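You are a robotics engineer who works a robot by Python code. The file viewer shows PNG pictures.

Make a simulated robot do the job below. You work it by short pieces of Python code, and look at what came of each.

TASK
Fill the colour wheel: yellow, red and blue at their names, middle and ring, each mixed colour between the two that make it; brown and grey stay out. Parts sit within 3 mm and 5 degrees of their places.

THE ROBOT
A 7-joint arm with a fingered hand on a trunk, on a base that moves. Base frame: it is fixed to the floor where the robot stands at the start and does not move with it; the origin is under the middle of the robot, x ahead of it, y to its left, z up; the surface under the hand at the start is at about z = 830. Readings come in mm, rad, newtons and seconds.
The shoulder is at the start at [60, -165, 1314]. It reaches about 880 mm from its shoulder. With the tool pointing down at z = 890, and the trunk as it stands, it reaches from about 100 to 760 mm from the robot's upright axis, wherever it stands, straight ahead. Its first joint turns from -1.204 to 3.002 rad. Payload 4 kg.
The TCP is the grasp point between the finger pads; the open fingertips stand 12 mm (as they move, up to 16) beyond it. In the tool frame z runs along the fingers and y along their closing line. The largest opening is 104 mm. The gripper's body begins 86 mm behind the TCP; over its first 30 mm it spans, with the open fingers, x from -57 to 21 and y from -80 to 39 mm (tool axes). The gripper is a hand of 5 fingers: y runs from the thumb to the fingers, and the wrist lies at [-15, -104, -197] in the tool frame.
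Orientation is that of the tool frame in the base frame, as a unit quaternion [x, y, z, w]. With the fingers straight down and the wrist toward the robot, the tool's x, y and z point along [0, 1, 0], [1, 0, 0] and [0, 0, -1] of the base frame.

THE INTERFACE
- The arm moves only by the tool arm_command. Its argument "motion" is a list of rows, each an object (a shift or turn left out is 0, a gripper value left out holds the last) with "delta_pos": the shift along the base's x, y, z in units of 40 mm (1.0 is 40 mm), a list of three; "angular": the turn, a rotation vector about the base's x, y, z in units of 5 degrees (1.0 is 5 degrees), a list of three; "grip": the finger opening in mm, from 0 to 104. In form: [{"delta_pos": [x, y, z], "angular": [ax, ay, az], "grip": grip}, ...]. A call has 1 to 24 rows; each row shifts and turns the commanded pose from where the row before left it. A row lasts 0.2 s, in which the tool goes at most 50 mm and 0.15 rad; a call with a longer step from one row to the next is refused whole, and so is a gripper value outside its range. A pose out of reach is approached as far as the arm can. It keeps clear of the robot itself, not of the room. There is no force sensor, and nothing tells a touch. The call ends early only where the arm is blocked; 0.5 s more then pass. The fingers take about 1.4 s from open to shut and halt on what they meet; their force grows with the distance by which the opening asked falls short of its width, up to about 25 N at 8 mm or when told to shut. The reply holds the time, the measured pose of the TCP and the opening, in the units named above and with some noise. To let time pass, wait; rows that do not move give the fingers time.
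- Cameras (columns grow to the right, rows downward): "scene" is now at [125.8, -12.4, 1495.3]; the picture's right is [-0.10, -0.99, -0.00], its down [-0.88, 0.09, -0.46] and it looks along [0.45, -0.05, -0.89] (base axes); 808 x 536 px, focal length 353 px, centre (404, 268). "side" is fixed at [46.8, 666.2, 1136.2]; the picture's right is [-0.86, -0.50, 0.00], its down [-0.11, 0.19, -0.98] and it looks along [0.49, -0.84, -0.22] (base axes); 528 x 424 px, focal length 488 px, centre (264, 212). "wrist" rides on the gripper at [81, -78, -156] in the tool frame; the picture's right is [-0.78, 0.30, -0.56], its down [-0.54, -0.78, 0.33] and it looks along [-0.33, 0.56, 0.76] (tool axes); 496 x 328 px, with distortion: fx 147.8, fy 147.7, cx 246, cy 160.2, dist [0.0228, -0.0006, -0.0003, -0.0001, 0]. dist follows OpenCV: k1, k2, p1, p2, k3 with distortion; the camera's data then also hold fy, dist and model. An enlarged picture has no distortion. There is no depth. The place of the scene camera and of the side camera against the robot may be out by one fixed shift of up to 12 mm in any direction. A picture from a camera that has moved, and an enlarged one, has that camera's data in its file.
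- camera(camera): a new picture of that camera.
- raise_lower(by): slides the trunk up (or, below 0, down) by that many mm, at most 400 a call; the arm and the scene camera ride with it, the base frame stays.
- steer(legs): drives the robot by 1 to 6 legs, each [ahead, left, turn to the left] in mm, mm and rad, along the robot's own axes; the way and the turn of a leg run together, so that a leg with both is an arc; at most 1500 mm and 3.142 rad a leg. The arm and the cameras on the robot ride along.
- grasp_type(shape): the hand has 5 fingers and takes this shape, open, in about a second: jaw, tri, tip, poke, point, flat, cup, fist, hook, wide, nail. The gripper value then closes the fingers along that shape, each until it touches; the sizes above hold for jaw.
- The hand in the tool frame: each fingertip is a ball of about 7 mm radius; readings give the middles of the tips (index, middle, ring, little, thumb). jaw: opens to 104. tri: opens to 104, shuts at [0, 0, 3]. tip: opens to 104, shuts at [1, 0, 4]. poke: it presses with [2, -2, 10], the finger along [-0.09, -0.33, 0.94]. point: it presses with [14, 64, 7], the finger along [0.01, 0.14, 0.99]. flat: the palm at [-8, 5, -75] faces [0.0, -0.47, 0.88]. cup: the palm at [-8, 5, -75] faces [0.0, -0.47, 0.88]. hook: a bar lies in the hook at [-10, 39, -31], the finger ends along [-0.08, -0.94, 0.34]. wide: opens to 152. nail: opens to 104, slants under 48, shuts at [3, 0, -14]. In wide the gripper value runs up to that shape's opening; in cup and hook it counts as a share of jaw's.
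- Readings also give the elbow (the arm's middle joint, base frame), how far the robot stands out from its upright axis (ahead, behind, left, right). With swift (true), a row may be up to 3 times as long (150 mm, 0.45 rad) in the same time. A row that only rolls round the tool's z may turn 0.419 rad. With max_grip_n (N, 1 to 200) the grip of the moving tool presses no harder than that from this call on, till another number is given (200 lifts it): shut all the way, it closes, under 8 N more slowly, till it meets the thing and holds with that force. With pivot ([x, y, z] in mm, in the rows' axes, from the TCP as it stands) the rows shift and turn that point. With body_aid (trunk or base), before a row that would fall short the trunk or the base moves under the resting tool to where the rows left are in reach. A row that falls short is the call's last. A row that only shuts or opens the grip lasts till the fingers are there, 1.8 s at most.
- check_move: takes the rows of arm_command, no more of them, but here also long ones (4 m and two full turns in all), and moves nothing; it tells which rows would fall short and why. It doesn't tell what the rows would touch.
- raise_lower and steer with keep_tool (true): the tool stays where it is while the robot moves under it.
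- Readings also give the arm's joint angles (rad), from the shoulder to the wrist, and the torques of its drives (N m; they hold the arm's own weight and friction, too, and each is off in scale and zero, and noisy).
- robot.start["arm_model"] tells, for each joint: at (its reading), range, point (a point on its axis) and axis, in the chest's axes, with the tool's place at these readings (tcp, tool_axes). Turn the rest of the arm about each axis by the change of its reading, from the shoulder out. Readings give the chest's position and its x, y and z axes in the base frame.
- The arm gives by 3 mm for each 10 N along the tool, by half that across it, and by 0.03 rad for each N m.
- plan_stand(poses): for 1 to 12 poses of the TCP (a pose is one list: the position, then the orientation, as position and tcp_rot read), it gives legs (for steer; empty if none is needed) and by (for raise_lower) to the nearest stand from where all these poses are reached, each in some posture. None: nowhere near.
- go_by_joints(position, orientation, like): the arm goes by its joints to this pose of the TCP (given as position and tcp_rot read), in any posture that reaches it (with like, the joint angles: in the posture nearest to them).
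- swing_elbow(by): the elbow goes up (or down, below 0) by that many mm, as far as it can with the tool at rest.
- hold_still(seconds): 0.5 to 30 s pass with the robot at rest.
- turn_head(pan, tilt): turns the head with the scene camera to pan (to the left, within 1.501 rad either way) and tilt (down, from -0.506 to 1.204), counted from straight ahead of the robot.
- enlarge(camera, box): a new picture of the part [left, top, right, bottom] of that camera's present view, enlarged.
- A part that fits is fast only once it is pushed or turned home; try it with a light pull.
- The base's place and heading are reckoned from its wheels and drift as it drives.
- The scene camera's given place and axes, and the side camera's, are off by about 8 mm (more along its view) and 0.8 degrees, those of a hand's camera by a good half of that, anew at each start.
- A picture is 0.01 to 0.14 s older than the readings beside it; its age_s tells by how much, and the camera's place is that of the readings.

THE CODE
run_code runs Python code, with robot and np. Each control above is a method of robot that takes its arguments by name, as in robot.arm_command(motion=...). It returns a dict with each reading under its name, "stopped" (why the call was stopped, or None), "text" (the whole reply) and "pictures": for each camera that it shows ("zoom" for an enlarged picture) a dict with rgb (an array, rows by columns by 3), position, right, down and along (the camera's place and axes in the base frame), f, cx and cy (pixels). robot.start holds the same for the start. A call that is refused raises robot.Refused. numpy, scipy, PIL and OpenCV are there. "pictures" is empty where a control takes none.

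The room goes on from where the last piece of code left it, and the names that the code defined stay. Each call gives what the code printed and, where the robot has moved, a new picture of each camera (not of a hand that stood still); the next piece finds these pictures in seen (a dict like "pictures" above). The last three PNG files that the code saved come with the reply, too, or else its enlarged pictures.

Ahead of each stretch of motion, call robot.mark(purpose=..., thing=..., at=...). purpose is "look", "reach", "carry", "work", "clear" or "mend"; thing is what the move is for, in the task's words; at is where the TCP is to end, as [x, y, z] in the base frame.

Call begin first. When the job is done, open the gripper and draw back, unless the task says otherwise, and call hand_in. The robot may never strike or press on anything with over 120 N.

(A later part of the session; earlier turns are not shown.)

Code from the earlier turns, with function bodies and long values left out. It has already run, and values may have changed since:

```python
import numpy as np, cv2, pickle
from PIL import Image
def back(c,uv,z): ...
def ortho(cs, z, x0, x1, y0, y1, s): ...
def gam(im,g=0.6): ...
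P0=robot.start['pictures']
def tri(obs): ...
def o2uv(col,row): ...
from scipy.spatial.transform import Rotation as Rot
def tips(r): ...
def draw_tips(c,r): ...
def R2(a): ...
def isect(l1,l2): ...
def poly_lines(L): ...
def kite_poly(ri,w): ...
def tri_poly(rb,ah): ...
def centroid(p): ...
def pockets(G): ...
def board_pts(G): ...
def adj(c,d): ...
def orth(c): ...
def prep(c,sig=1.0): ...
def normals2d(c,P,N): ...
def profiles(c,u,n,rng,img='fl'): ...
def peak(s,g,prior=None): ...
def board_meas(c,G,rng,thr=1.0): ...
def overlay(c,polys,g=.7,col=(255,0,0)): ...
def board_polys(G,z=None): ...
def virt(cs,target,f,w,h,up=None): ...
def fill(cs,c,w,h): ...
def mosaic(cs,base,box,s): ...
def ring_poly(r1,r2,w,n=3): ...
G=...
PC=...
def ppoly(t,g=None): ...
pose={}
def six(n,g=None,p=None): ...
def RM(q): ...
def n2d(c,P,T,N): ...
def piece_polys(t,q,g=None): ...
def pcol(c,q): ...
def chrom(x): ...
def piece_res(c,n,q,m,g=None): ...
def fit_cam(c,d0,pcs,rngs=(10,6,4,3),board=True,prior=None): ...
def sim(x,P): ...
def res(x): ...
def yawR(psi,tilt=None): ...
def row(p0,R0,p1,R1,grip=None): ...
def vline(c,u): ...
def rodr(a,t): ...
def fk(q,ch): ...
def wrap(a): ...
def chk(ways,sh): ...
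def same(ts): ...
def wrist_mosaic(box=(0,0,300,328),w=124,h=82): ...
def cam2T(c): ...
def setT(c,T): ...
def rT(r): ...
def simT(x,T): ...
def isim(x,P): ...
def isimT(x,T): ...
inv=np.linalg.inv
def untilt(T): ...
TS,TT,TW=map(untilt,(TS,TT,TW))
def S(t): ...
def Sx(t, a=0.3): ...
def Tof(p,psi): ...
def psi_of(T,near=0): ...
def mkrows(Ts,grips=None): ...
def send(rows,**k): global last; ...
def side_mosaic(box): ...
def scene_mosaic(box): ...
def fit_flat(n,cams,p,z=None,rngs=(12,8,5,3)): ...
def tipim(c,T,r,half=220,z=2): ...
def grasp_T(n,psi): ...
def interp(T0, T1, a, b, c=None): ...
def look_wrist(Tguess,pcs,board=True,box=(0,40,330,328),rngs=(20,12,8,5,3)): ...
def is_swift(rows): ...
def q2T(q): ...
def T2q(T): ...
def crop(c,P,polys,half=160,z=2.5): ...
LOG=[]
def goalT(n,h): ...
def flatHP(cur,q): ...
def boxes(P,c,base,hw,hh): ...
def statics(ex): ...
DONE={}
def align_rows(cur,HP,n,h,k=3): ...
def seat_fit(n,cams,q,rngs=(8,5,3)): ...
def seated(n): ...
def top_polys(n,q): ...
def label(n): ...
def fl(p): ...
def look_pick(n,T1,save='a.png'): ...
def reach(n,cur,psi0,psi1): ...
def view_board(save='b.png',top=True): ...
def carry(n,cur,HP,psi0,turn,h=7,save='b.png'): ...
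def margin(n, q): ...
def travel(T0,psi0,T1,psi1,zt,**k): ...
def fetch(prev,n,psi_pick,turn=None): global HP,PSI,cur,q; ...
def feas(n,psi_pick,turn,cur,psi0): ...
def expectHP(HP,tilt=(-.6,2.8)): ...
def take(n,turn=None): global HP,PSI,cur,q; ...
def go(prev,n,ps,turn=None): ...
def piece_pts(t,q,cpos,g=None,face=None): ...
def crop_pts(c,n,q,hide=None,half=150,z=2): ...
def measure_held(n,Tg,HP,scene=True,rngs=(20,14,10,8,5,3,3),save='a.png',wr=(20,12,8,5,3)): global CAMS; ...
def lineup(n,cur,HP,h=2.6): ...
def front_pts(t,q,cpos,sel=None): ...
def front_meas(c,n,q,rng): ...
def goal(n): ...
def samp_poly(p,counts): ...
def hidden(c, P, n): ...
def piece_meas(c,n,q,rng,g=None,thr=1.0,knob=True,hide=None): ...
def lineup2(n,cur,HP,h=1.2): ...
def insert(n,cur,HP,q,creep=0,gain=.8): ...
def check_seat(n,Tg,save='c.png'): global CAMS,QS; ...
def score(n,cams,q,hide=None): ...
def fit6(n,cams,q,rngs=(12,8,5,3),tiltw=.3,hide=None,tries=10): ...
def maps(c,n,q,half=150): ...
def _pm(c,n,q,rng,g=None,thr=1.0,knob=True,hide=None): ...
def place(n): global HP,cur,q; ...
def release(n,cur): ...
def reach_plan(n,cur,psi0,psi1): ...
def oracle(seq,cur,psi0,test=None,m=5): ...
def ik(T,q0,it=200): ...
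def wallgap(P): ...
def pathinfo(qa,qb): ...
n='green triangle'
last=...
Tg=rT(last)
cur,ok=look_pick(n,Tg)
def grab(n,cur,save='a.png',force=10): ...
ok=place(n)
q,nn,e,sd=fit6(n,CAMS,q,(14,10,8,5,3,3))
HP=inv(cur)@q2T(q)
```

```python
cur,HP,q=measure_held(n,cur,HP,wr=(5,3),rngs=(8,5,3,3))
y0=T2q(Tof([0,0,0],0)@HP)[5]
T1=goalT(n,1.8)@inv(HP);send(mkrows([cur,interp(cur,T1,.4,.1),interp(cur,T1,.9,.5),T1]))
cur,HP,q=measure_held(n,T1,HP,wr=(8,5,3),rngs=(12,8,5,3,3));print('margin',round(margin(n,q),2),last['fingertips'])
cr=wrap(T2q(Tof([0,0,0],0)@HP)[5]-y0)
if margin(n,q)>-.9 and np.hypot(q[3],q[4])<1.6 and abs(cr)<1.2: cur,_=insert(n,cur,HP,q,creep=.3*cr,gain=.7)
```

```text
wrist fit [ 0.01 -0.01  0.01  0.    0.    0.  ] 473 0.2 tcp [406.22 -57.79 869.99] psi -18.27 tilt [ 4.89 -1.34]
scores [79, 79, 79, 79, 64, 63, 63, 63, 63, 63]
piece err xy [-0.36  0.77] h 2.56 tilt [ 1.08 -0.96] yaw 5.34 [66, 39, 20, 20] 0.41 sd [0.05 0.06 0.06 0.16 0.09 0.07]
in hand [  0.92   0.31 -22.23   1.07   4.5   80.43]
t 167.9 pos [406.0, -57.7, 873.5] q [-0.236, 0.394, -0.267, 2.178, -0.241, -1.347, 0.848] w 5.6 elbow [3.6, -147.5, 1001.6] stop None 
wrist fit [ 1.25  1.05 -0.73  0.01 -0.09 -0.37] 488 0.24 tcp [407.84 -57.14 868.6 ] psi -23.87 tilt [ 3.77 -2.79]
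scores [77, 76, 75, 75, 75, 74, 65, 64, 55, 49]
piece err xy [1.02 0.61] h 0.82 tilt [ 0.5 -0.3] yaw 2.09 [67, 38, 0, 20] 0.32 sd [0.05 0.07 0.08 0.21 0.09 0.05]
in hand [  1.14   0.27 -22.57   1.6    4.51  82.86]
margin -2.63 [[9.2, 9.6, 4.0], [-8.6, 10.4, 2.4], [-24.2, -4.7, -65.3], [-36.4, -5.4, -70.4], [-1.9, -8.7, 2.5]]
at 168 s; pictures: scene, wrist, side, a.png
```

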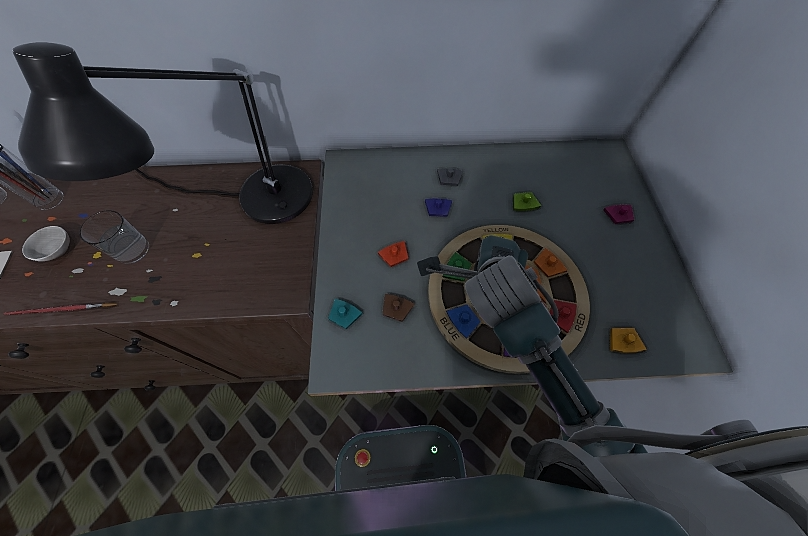

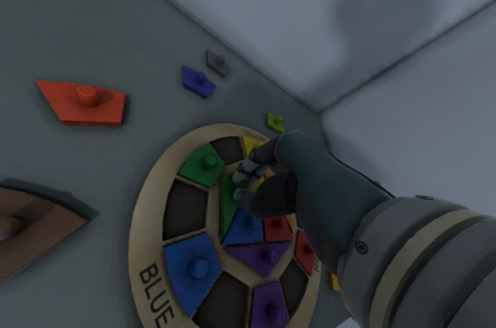

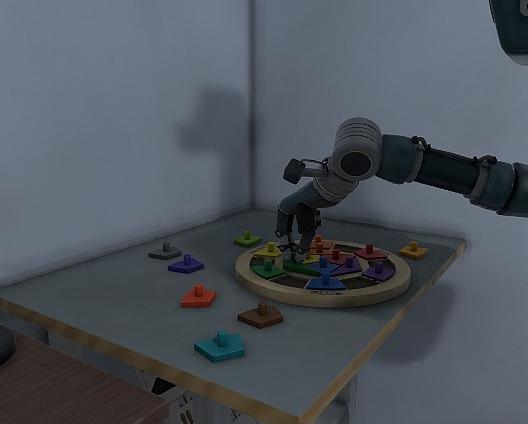

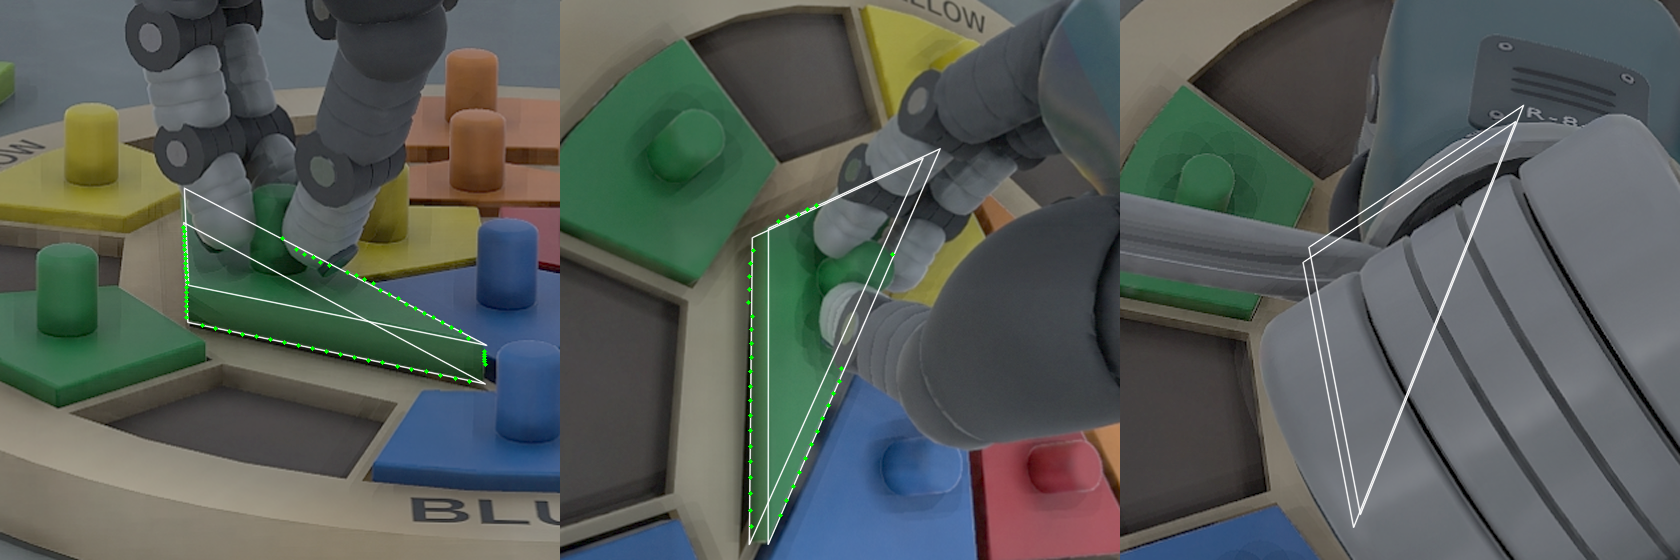

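```python
cur,_=insert(n,cur,HP,q,creep=.65,gain=.8);print(last['fingertips'])
```

```text
t 169.2 pos [405.8, -58.5, 869.9] q [-0.227, 0.368, -0.271, 2.162, -0.279, -1.372, 0.866] w 7.5 elbow [6.4, -136.4, 1000.1] stop None 
wrist fit [ 0.06 -1.18  2.39  0.09  0.13  0.28] 480 0.28 tcp [407.51 -58.05 864.89] psi -26.28 tilt [ 3.2  -3.34]
scores [45, 44, 44, 43, 41, 40, 37, 36, 33, 21]
tcp off [ 0.29 -0.73  2.11] seat [ 0.44 -0.18  1.63 -2.12  4.77 -1.29] [42, 17, 16] 0.31
[[8.2, 10.3, 2.9], [-9.1, 10.2, 4.0], [-24.2, -4.7, -65.3], [-36.4, -5.4, -70.4], [-0.3, -8.9, 1.6]]
at 169 s; pictures: scene, wrist, side, c.png
```

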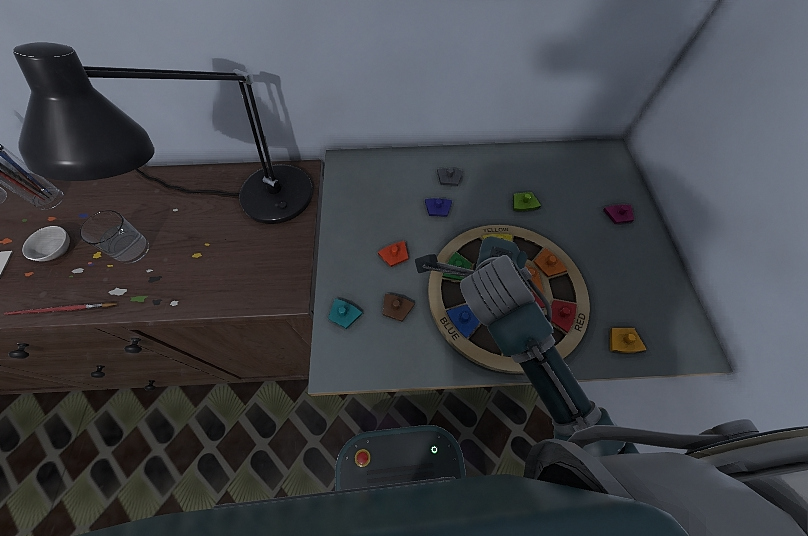

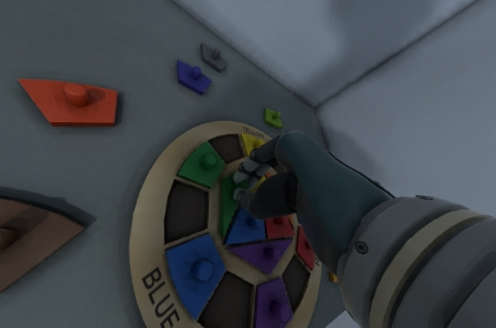

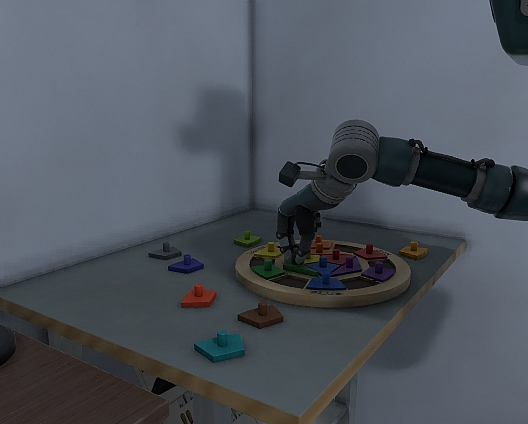

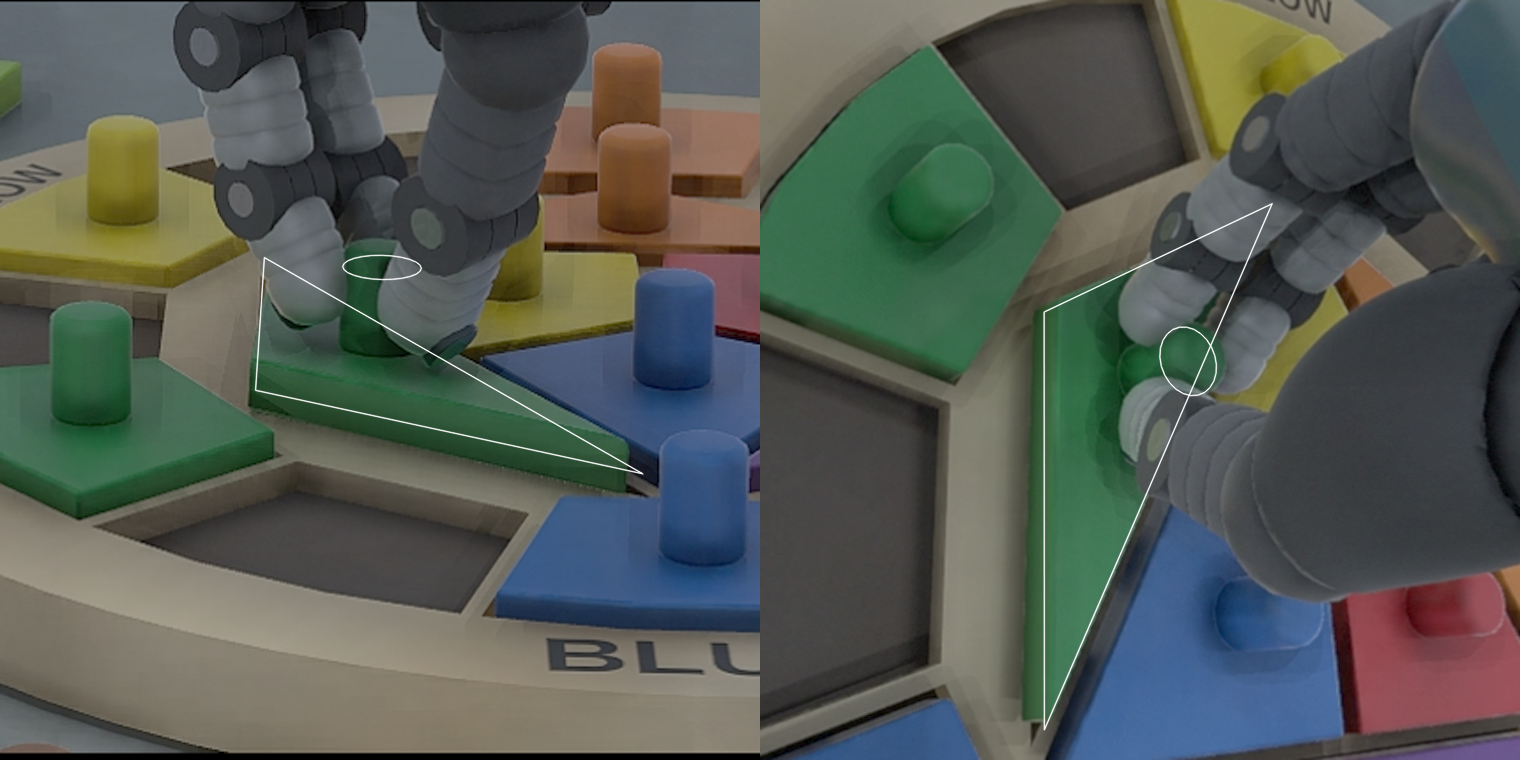

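```python
qi=T2q(goalT(n,0))+[.4,0,0,0,0,-1]
q,nn,e,sd=fit6(n,CAMS,qi,(12,8,5,3,3),tries=16);print(q-T2q(goalT(n,0)),nn,e,sd,piece_polys('t',q)[0][:,2]-G['zb'],margin(n,q))
HP=inv(cur)@q2T(q);print(T2q(Tof([0,0,0],0)@HP))
a=piece_polys('t',q)[0][:,:2];b=board_polys(G)[PC[n][1]][:,:2]
for i in range(3):
    e_=b[(i+1)%3]-b[i];nn_=np.array([e_[1],-e_[0]])/np.linalg.norm(e_);print(i,-((a-b[i])@nn_))
Image.fromarray(np.hstack([crop_pts(c,n,q,None,210,1.9) for c in CAMS[:2]])).save('b.png')
```

```text
scores [77, 76, 76, 76, 76, 75, 75, 74, 74, 74, 74, 73, 73, 73, 73, 72]
[ 0.56  1.11 -1.41  5.19 -0.34 -1.68] [65, 37, 20] 0.3 [0.05 0.07 0.07 0.18 0.1  0.07] [ 0.53 -5.18  0.41] -2.0856119796180184
[  0.61   1.77 -21.     6.39   6.35  81.4 ]
0 [ 3.62  0.28 37.06]
1 [59.34  1.31 -0.62]
2 [-2.09 61.74 -0.03]
at 169 s; pictures: b.png
```

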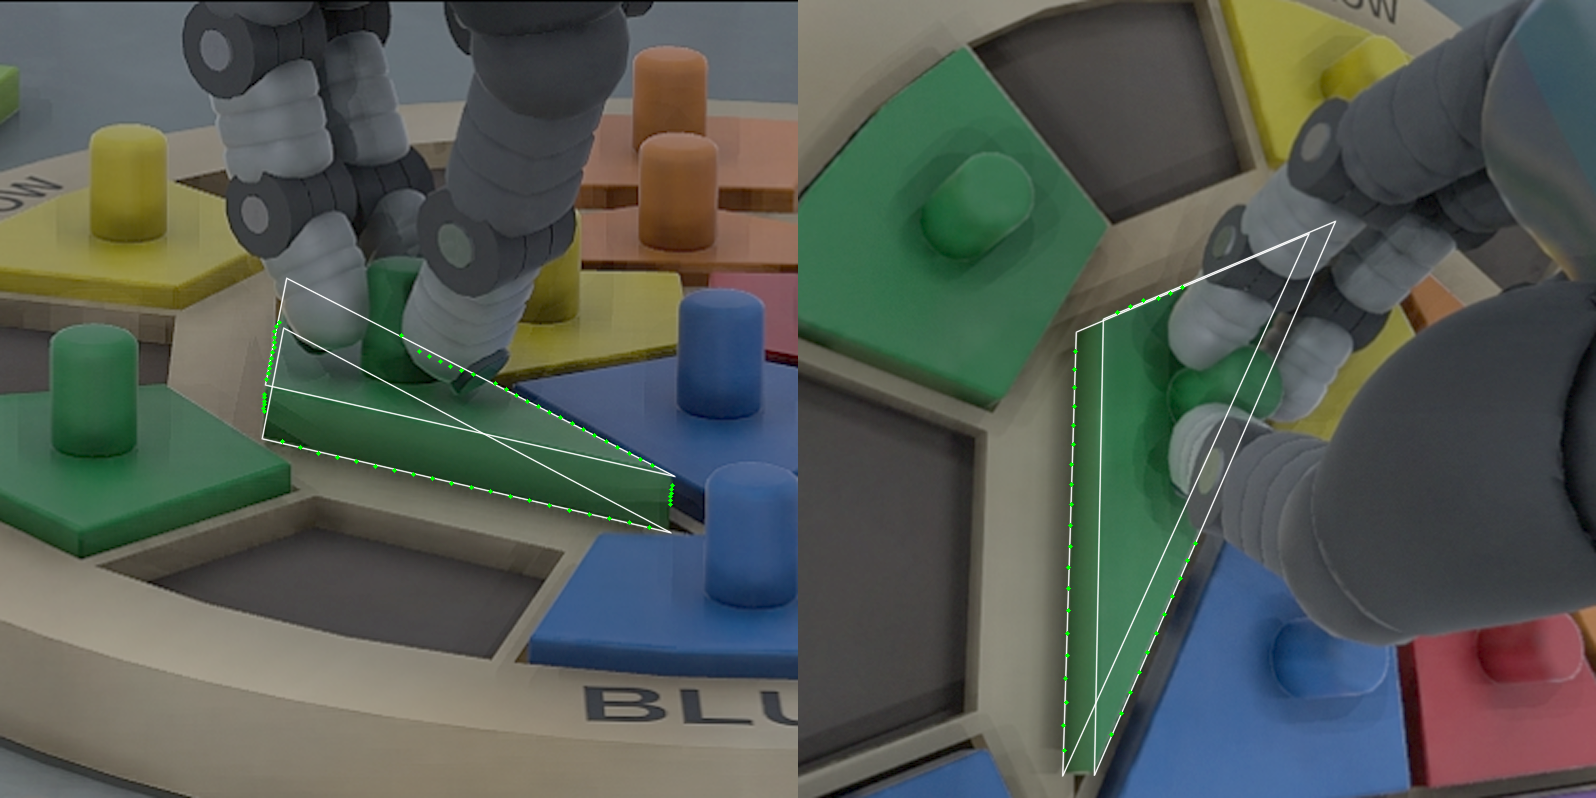

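```python
def rr(d,yaw=0): return dict(delta_pos=[float(v)/40 for v in d],angular=[0,0,float(yaw)/5])
robot.mark(purpose='mend',thing=n,at=fl(cur[:3,3]+[-.7,-1.2,-2]))
send([rr([-.2,-.3,2.6],.5),rr([-.5,-.9,0],1.3),rr([0,0,-1.2]),rr([0,0,-1.6])])
Tg=cur.copy();Tg[:3,3]+=[-.7,-1.2,-2.3];Tg[:3,:3]=Rot.from_euler('z',1.8,degrees=True).as_matrix()@Tg[:3,:3]
cur,_=check_seat(n,Tg);print(last['fingertips'])
```

```text
t 170.2 pos [405.4, -59.4, 867.5] q [-0.236, 0.382, -0.267, 2.162, -0.26, -1.353, 0.855] w 7.2 elbow [5.1, -140.8, 1002.8] stop None 
wrist fit [ 1.01  0.69  0.59  0.11  0.1  -0.46] 482 0.25 tcp [406.64 -58.63 862.89] psi -24.94 tilt [ 3.18 -3.16]
scores [51, 49, 47, 46, 46, 46, 46, 46, 45, 39]
tcp off [-0.17  0.62  0.3 ] seat [-0.39  0.32  1.4   2.08 -0.68 -0.61] [33, 18, 20] 0.18
[[8.2, 10.3, 2.9], [-8.3, 10.0, 3.3], [-24.2, -4.7, -65.3], [-36.4, -5.4, -70.4], [-0.3, -8.9, 1.6]]
at 170 s; pictures: scene, wrist, side, c.png
```

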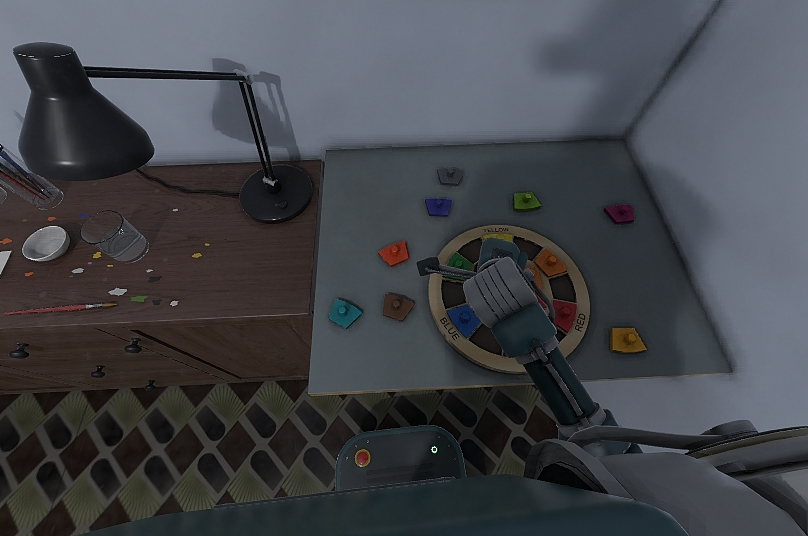

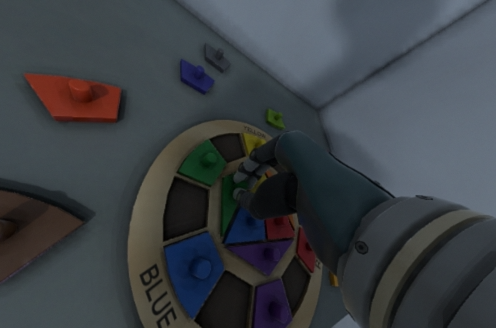

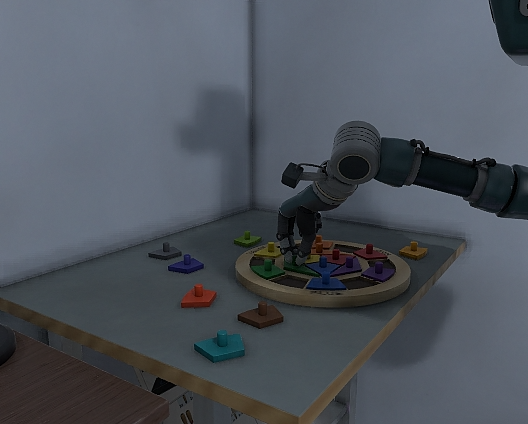

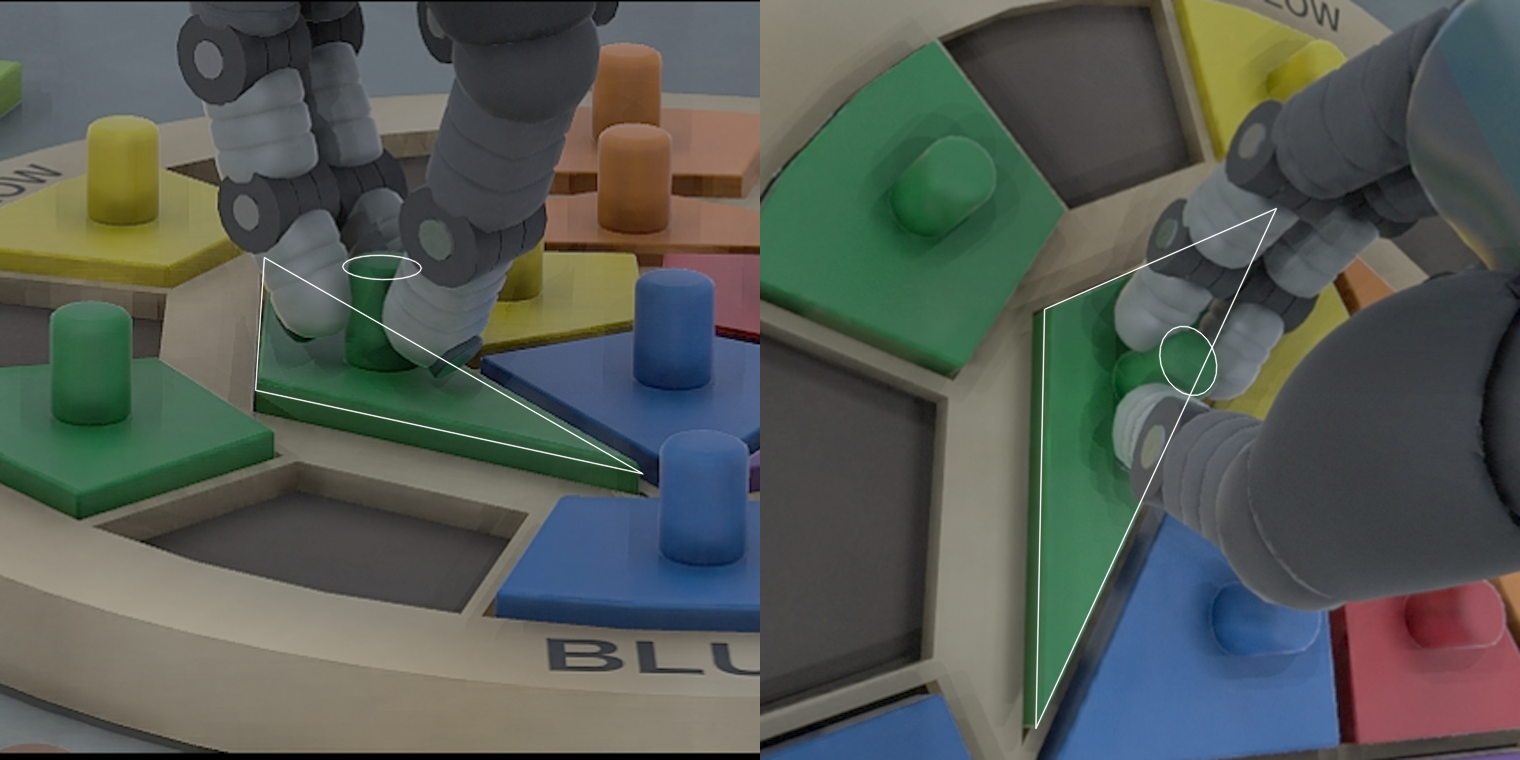

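```python
PSI=-25
for k,a,tn in[('yellow-orange',-35,153),('yellow-orange',-50,153),('blue-green',-15,121),('blue-violet',-40,156),('red-violet',-90,206)]:
    print(k,a,oracle([(k,a,tn)],cur,PSI,m=10),'| usual posture after:',oracle([(k,a,tn)],cur,PSI,True,m=10))
```

```text
yellow-orange -35 None | usual posture after: None
yellow-orange -50 None | usual posture after: None
blue-green -15 None | usual posture after: None
blue-violet -40 None | usual posture after: None
red-violet -90 None | usual posture after: None
at 170 s; pictures: scene, wrist, side
```

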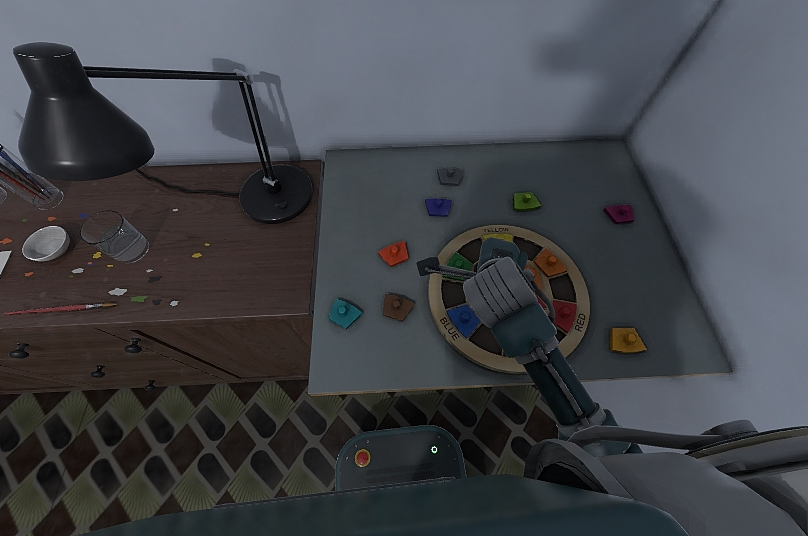

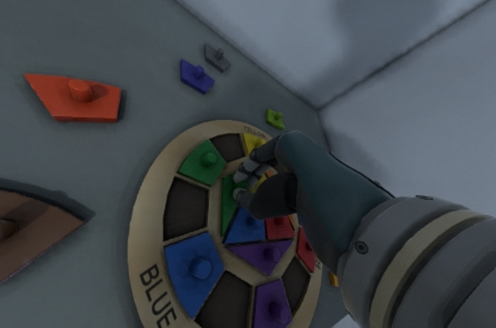

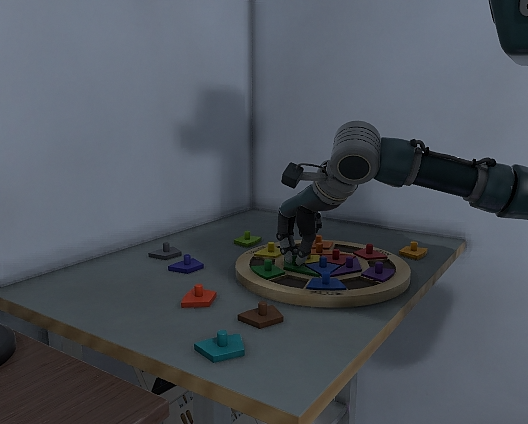

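```python
release(n,cur);DONE.pop(n)
cur,d=check_seat(n,cur);DONE[n]=seated(n)
```

```text
t 171.9 pos [405.1, -59.4, 867.1] q [-0.237, 0.386, -0.267, 2.164, -0.253, -1.347, 0.852] w 26.0 elbow [-0.3, -143.8, 1002.3] stop None 
wrist fit [-1.17 -0.42 -0.26  0.06  0.04  0.45] 487 0.23 tcp [406.24 -58.53 862.47] psi -24.5 tilt [ 3.16 -3.07]
scores [44, 44, 44, 44, 44, 44, 44, 44, 43, 43]
tcp off [-0.4   0.1  -0.43] seat [ 0.94 -1.44 -0.09  0.01  0.49 -0.22] [26, 16, 20] 0.19
at 172 s; pictures: scene, wrist, side, c.png
```

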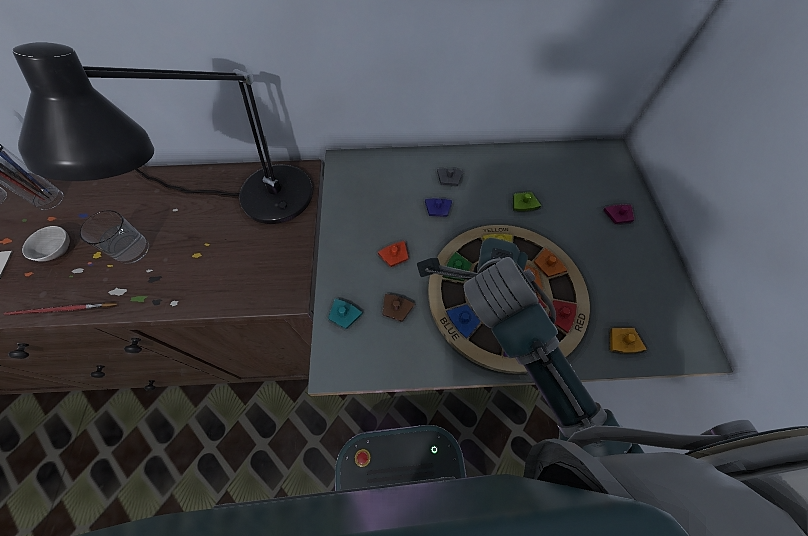

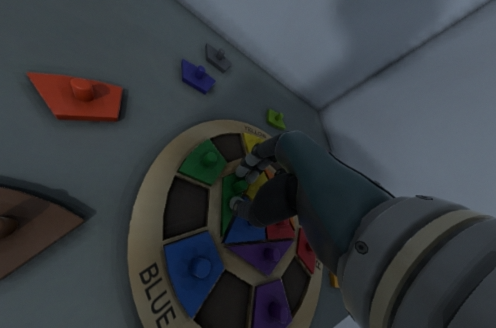

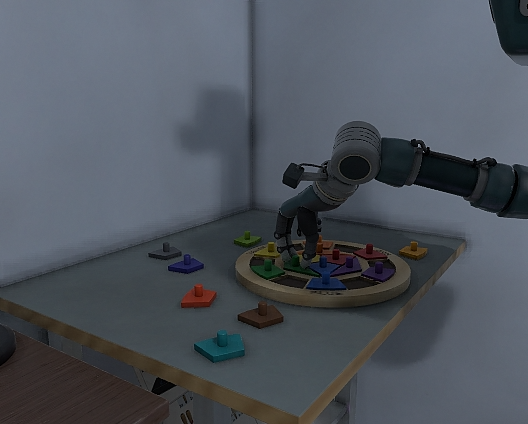

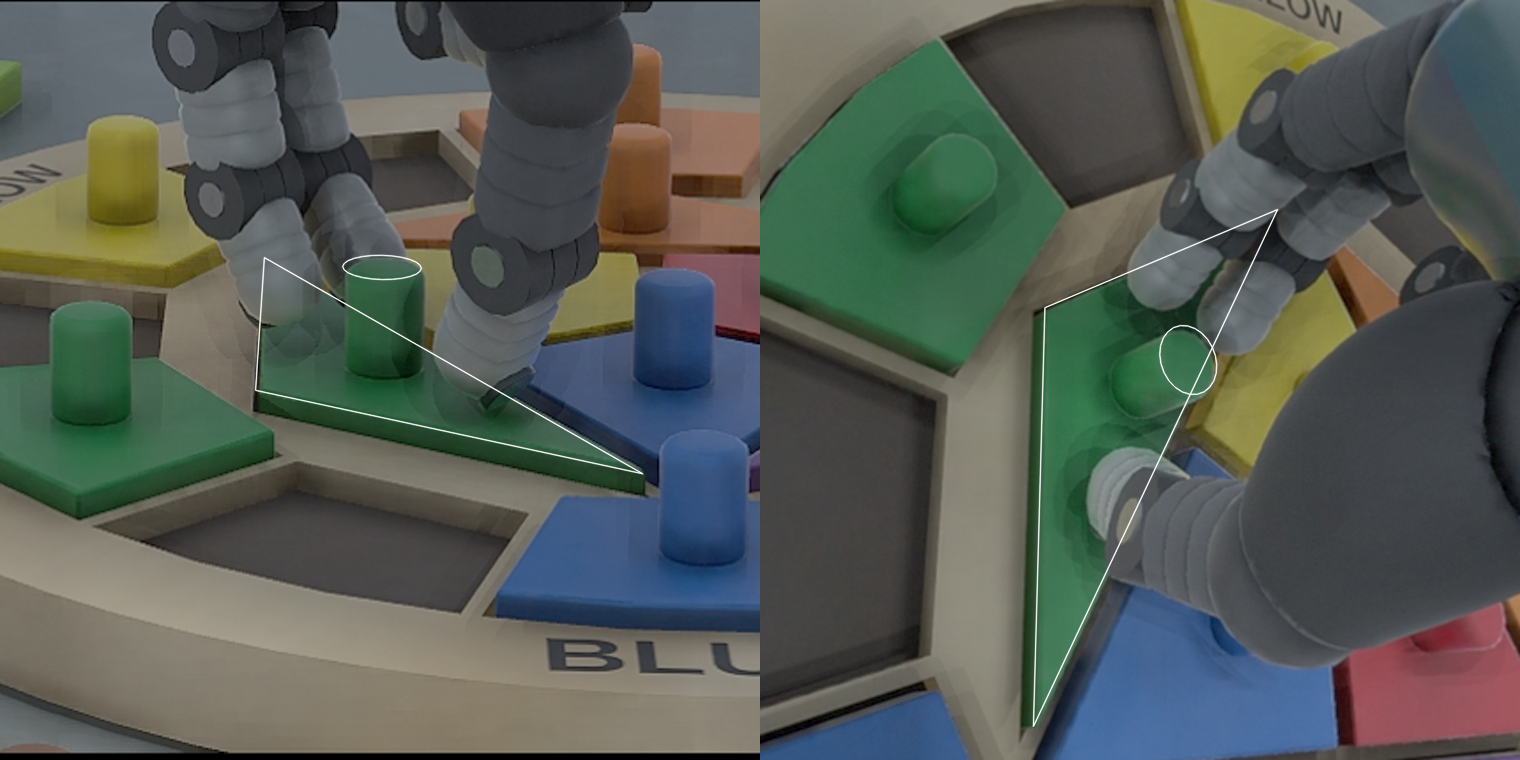

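```python
n='red-violet';ok=go(None,n,-88,wrap(goal(n)[2]-pose[n][2])+360)
```

```text
t 175.5 pos [540.5, -399.1, 872.5] q [0.494, 0.454, 0.176, 1.093, -0.3, -1.435, 1.194] w 35.6 elbow [222.4, -176.7, 1055.7] stop None 
wrist fit [-0.03 -0.04  0.05  0.2  -0.01  0.13] 9 0.02 tcp [ 543.88 -402.32  868.76] psi -87.87 tilt [0.01 0.2 ]
red-violet moved by [0.06 0.64 1.33] [63, 37] 0.48 tcp off [ 0.18  0.36 -0.24]
t 178.0 pos [541.1, -397.0, 853.1] q [0.494, 0.445, 0.171, 1.037, -0.312, -1.382, 1.22] w 4.3 elbow [223.1, -171.2, 1056.2] stop None 
[[9.3, 7.4, 3.2], [-9.7, 9.3, 4.4], [0.6, -10.0, 3.7]]
wrist fit [0. 0. 0. 0. 0. 0.] 0 0.0 tcp [ 543.76 -402.04  848.29] psi -87.87 tilt [0. 0.]
scores [53, 53, 52, 52, 52, 52, 52, 52, 50, 44]
gripped [-0.7   0.08  0.83  1.77 -1.01 -3.2 ] [50, 24, 20] 0.43 tcp off [0. 0. 0.]
in hand [  0.3   -1.   -20.97   1.07   1.73  87.16]
t 183.2 pos [285.4, -154.9, 878.5] q [-0.187, 0.977, -0.086, 1.805, 1.597, -1.656, -1.859] w 4.2 elbow [43.1, -302.3, 1121.3] stop None swift
wrist fit [-0.92 -1.62 -1.47  0.59 -0.1  -0.09] 242 0.27 tcp [ 282.88 -154.54  873.07] psi 119.64 tilt [-1.8   2.73]
scores [63, 62, 62, 62, 62, 62, 61, 54, 50, 28]
piece err xy [-1.23 -0.88] h 6.56 tilt [-0.59  1.28] yaw 2.53 [37, 25, 24, 9] 0.37 sd [0.04 0.06 0.06 0.21 0.2  0.09]
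in hand [ -0.58  -0.3  -21.14   1.19   3.14  89.72]
at 183 s; pictures: scene, wrist, side, a.png, b.png
```

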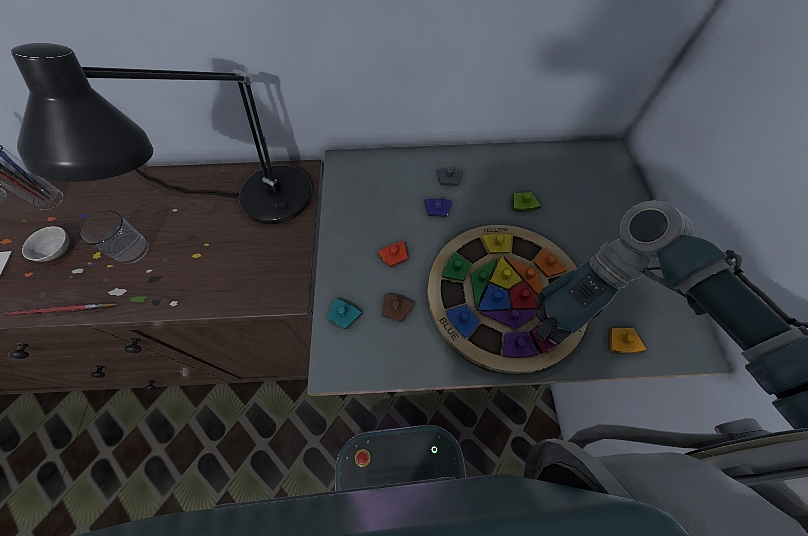

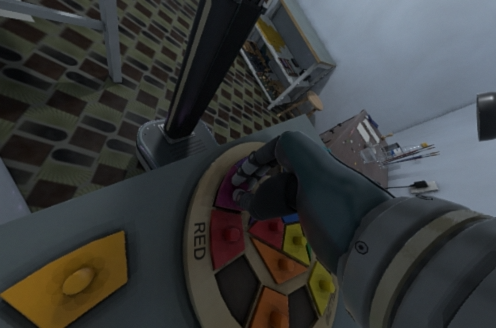

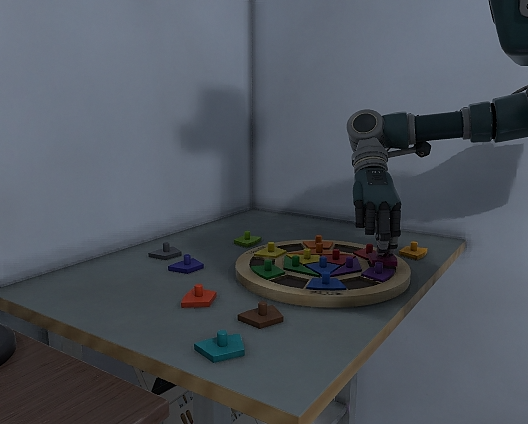

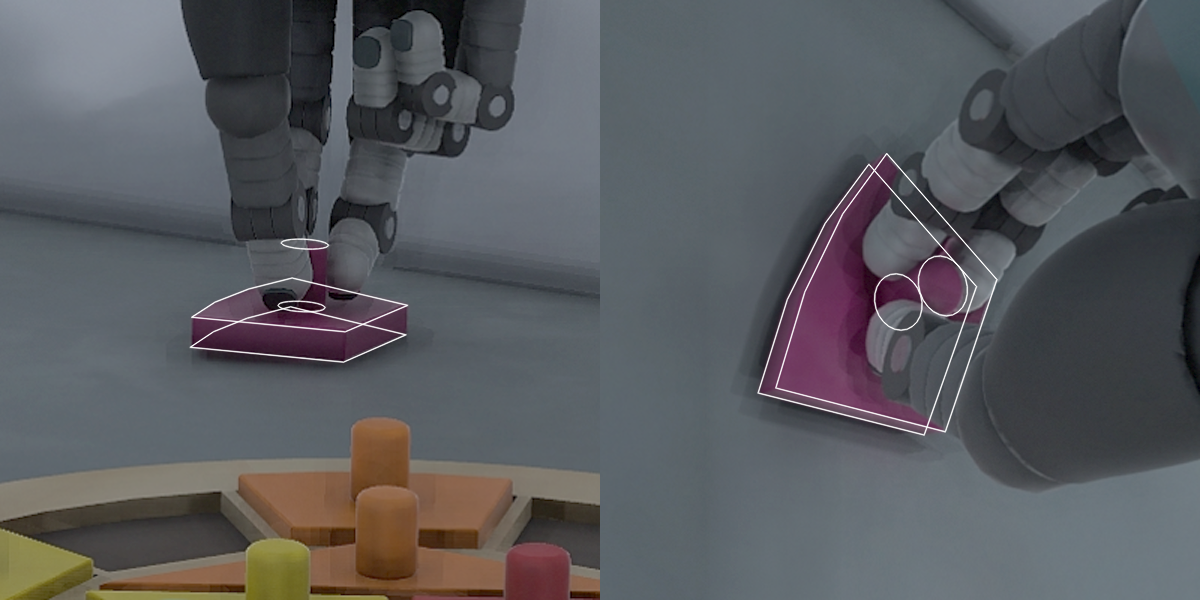

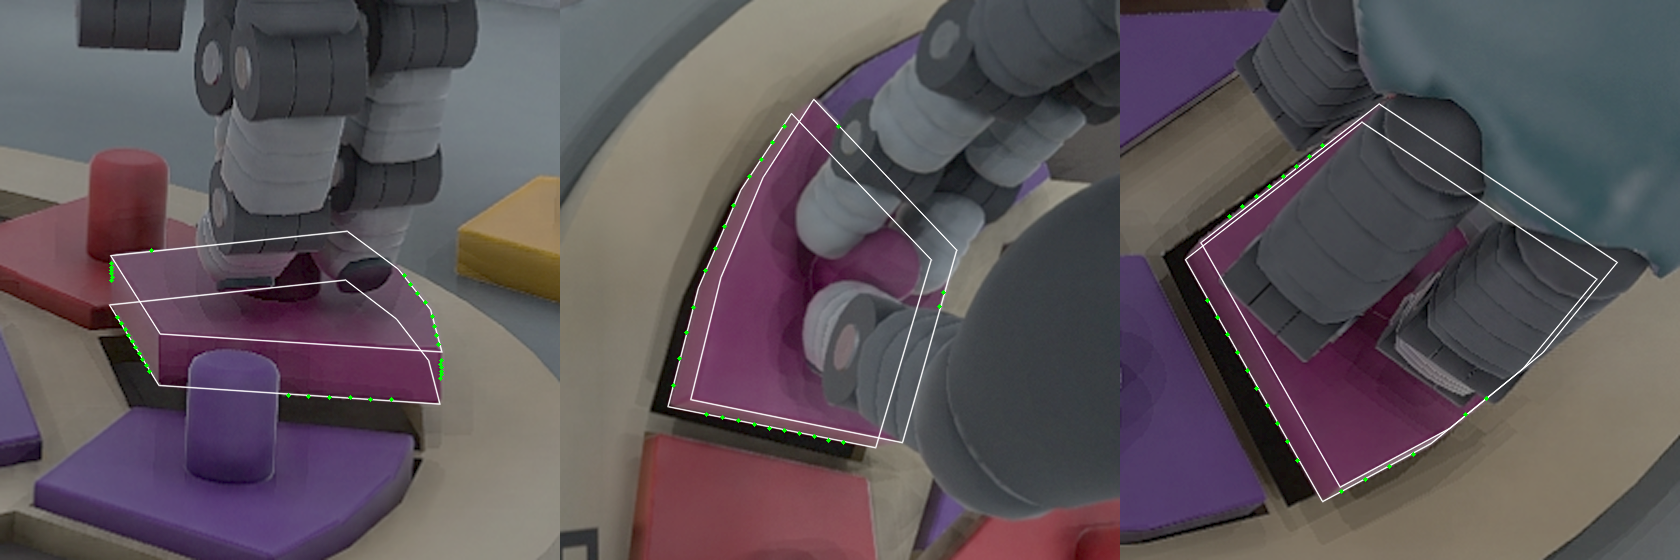

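```python
ok=place(n)
```

```text
t 184.0 pos [284.0, -154.0, 875.0] q [-0.232, 0.972, -0.047, 1.812, 1.602, -1.614, -1.85] w 4.2 elbow [34.0, -303.4, 1120.0] stop None 
wrist fit [-0.52 -0.03  1.31  0.01  0.25 -0.36] 254 0.26 tcp [ 283.11 -154.08  870.28] psi 116.83 tilt [-0.61  3.35]
scores [66, 65, 65, 64, 64, 64, 64, 64, 64, 64]
piece err xy [-0.59 -0.03] h 3.71 tilt [0.66 0.48] yaw -0.15 [37, 25, 25, 7] 0.27 sd [0.04 0.05 0.07 0.22 0.24 0.08]
in hand [ -0.4   -0.38 -21.22   1.1    2.46  89.93]
margin 0.24
t 185.0 pos [284.7, -154.0, 866.0] q [-0.229, 0.963, -0.065, 1.801, 1.578, -1.602, -1.868] w 4.3 elbow [36.8, -298.4, 1117.9] stop None 
wrist fit [ 0.38 -0.62 -0.54  0.13  0.04  0.38] 229 0.21 tcp [ 282.82 -153.86  861.27] psi 117.36 tilt [-0.19  2.82]
scores [16, 16, 15, 15, 15, 15, 15, 15, 15, 15]
tcp off [-0.46 -0.04 -0.31] seat [-0.13 -0.75  0.13  0.52 -0.2   0.15] [14, 3, 5] 0.1
at 185 s; pictures: scene, wrist, side, a.png, c.png
```

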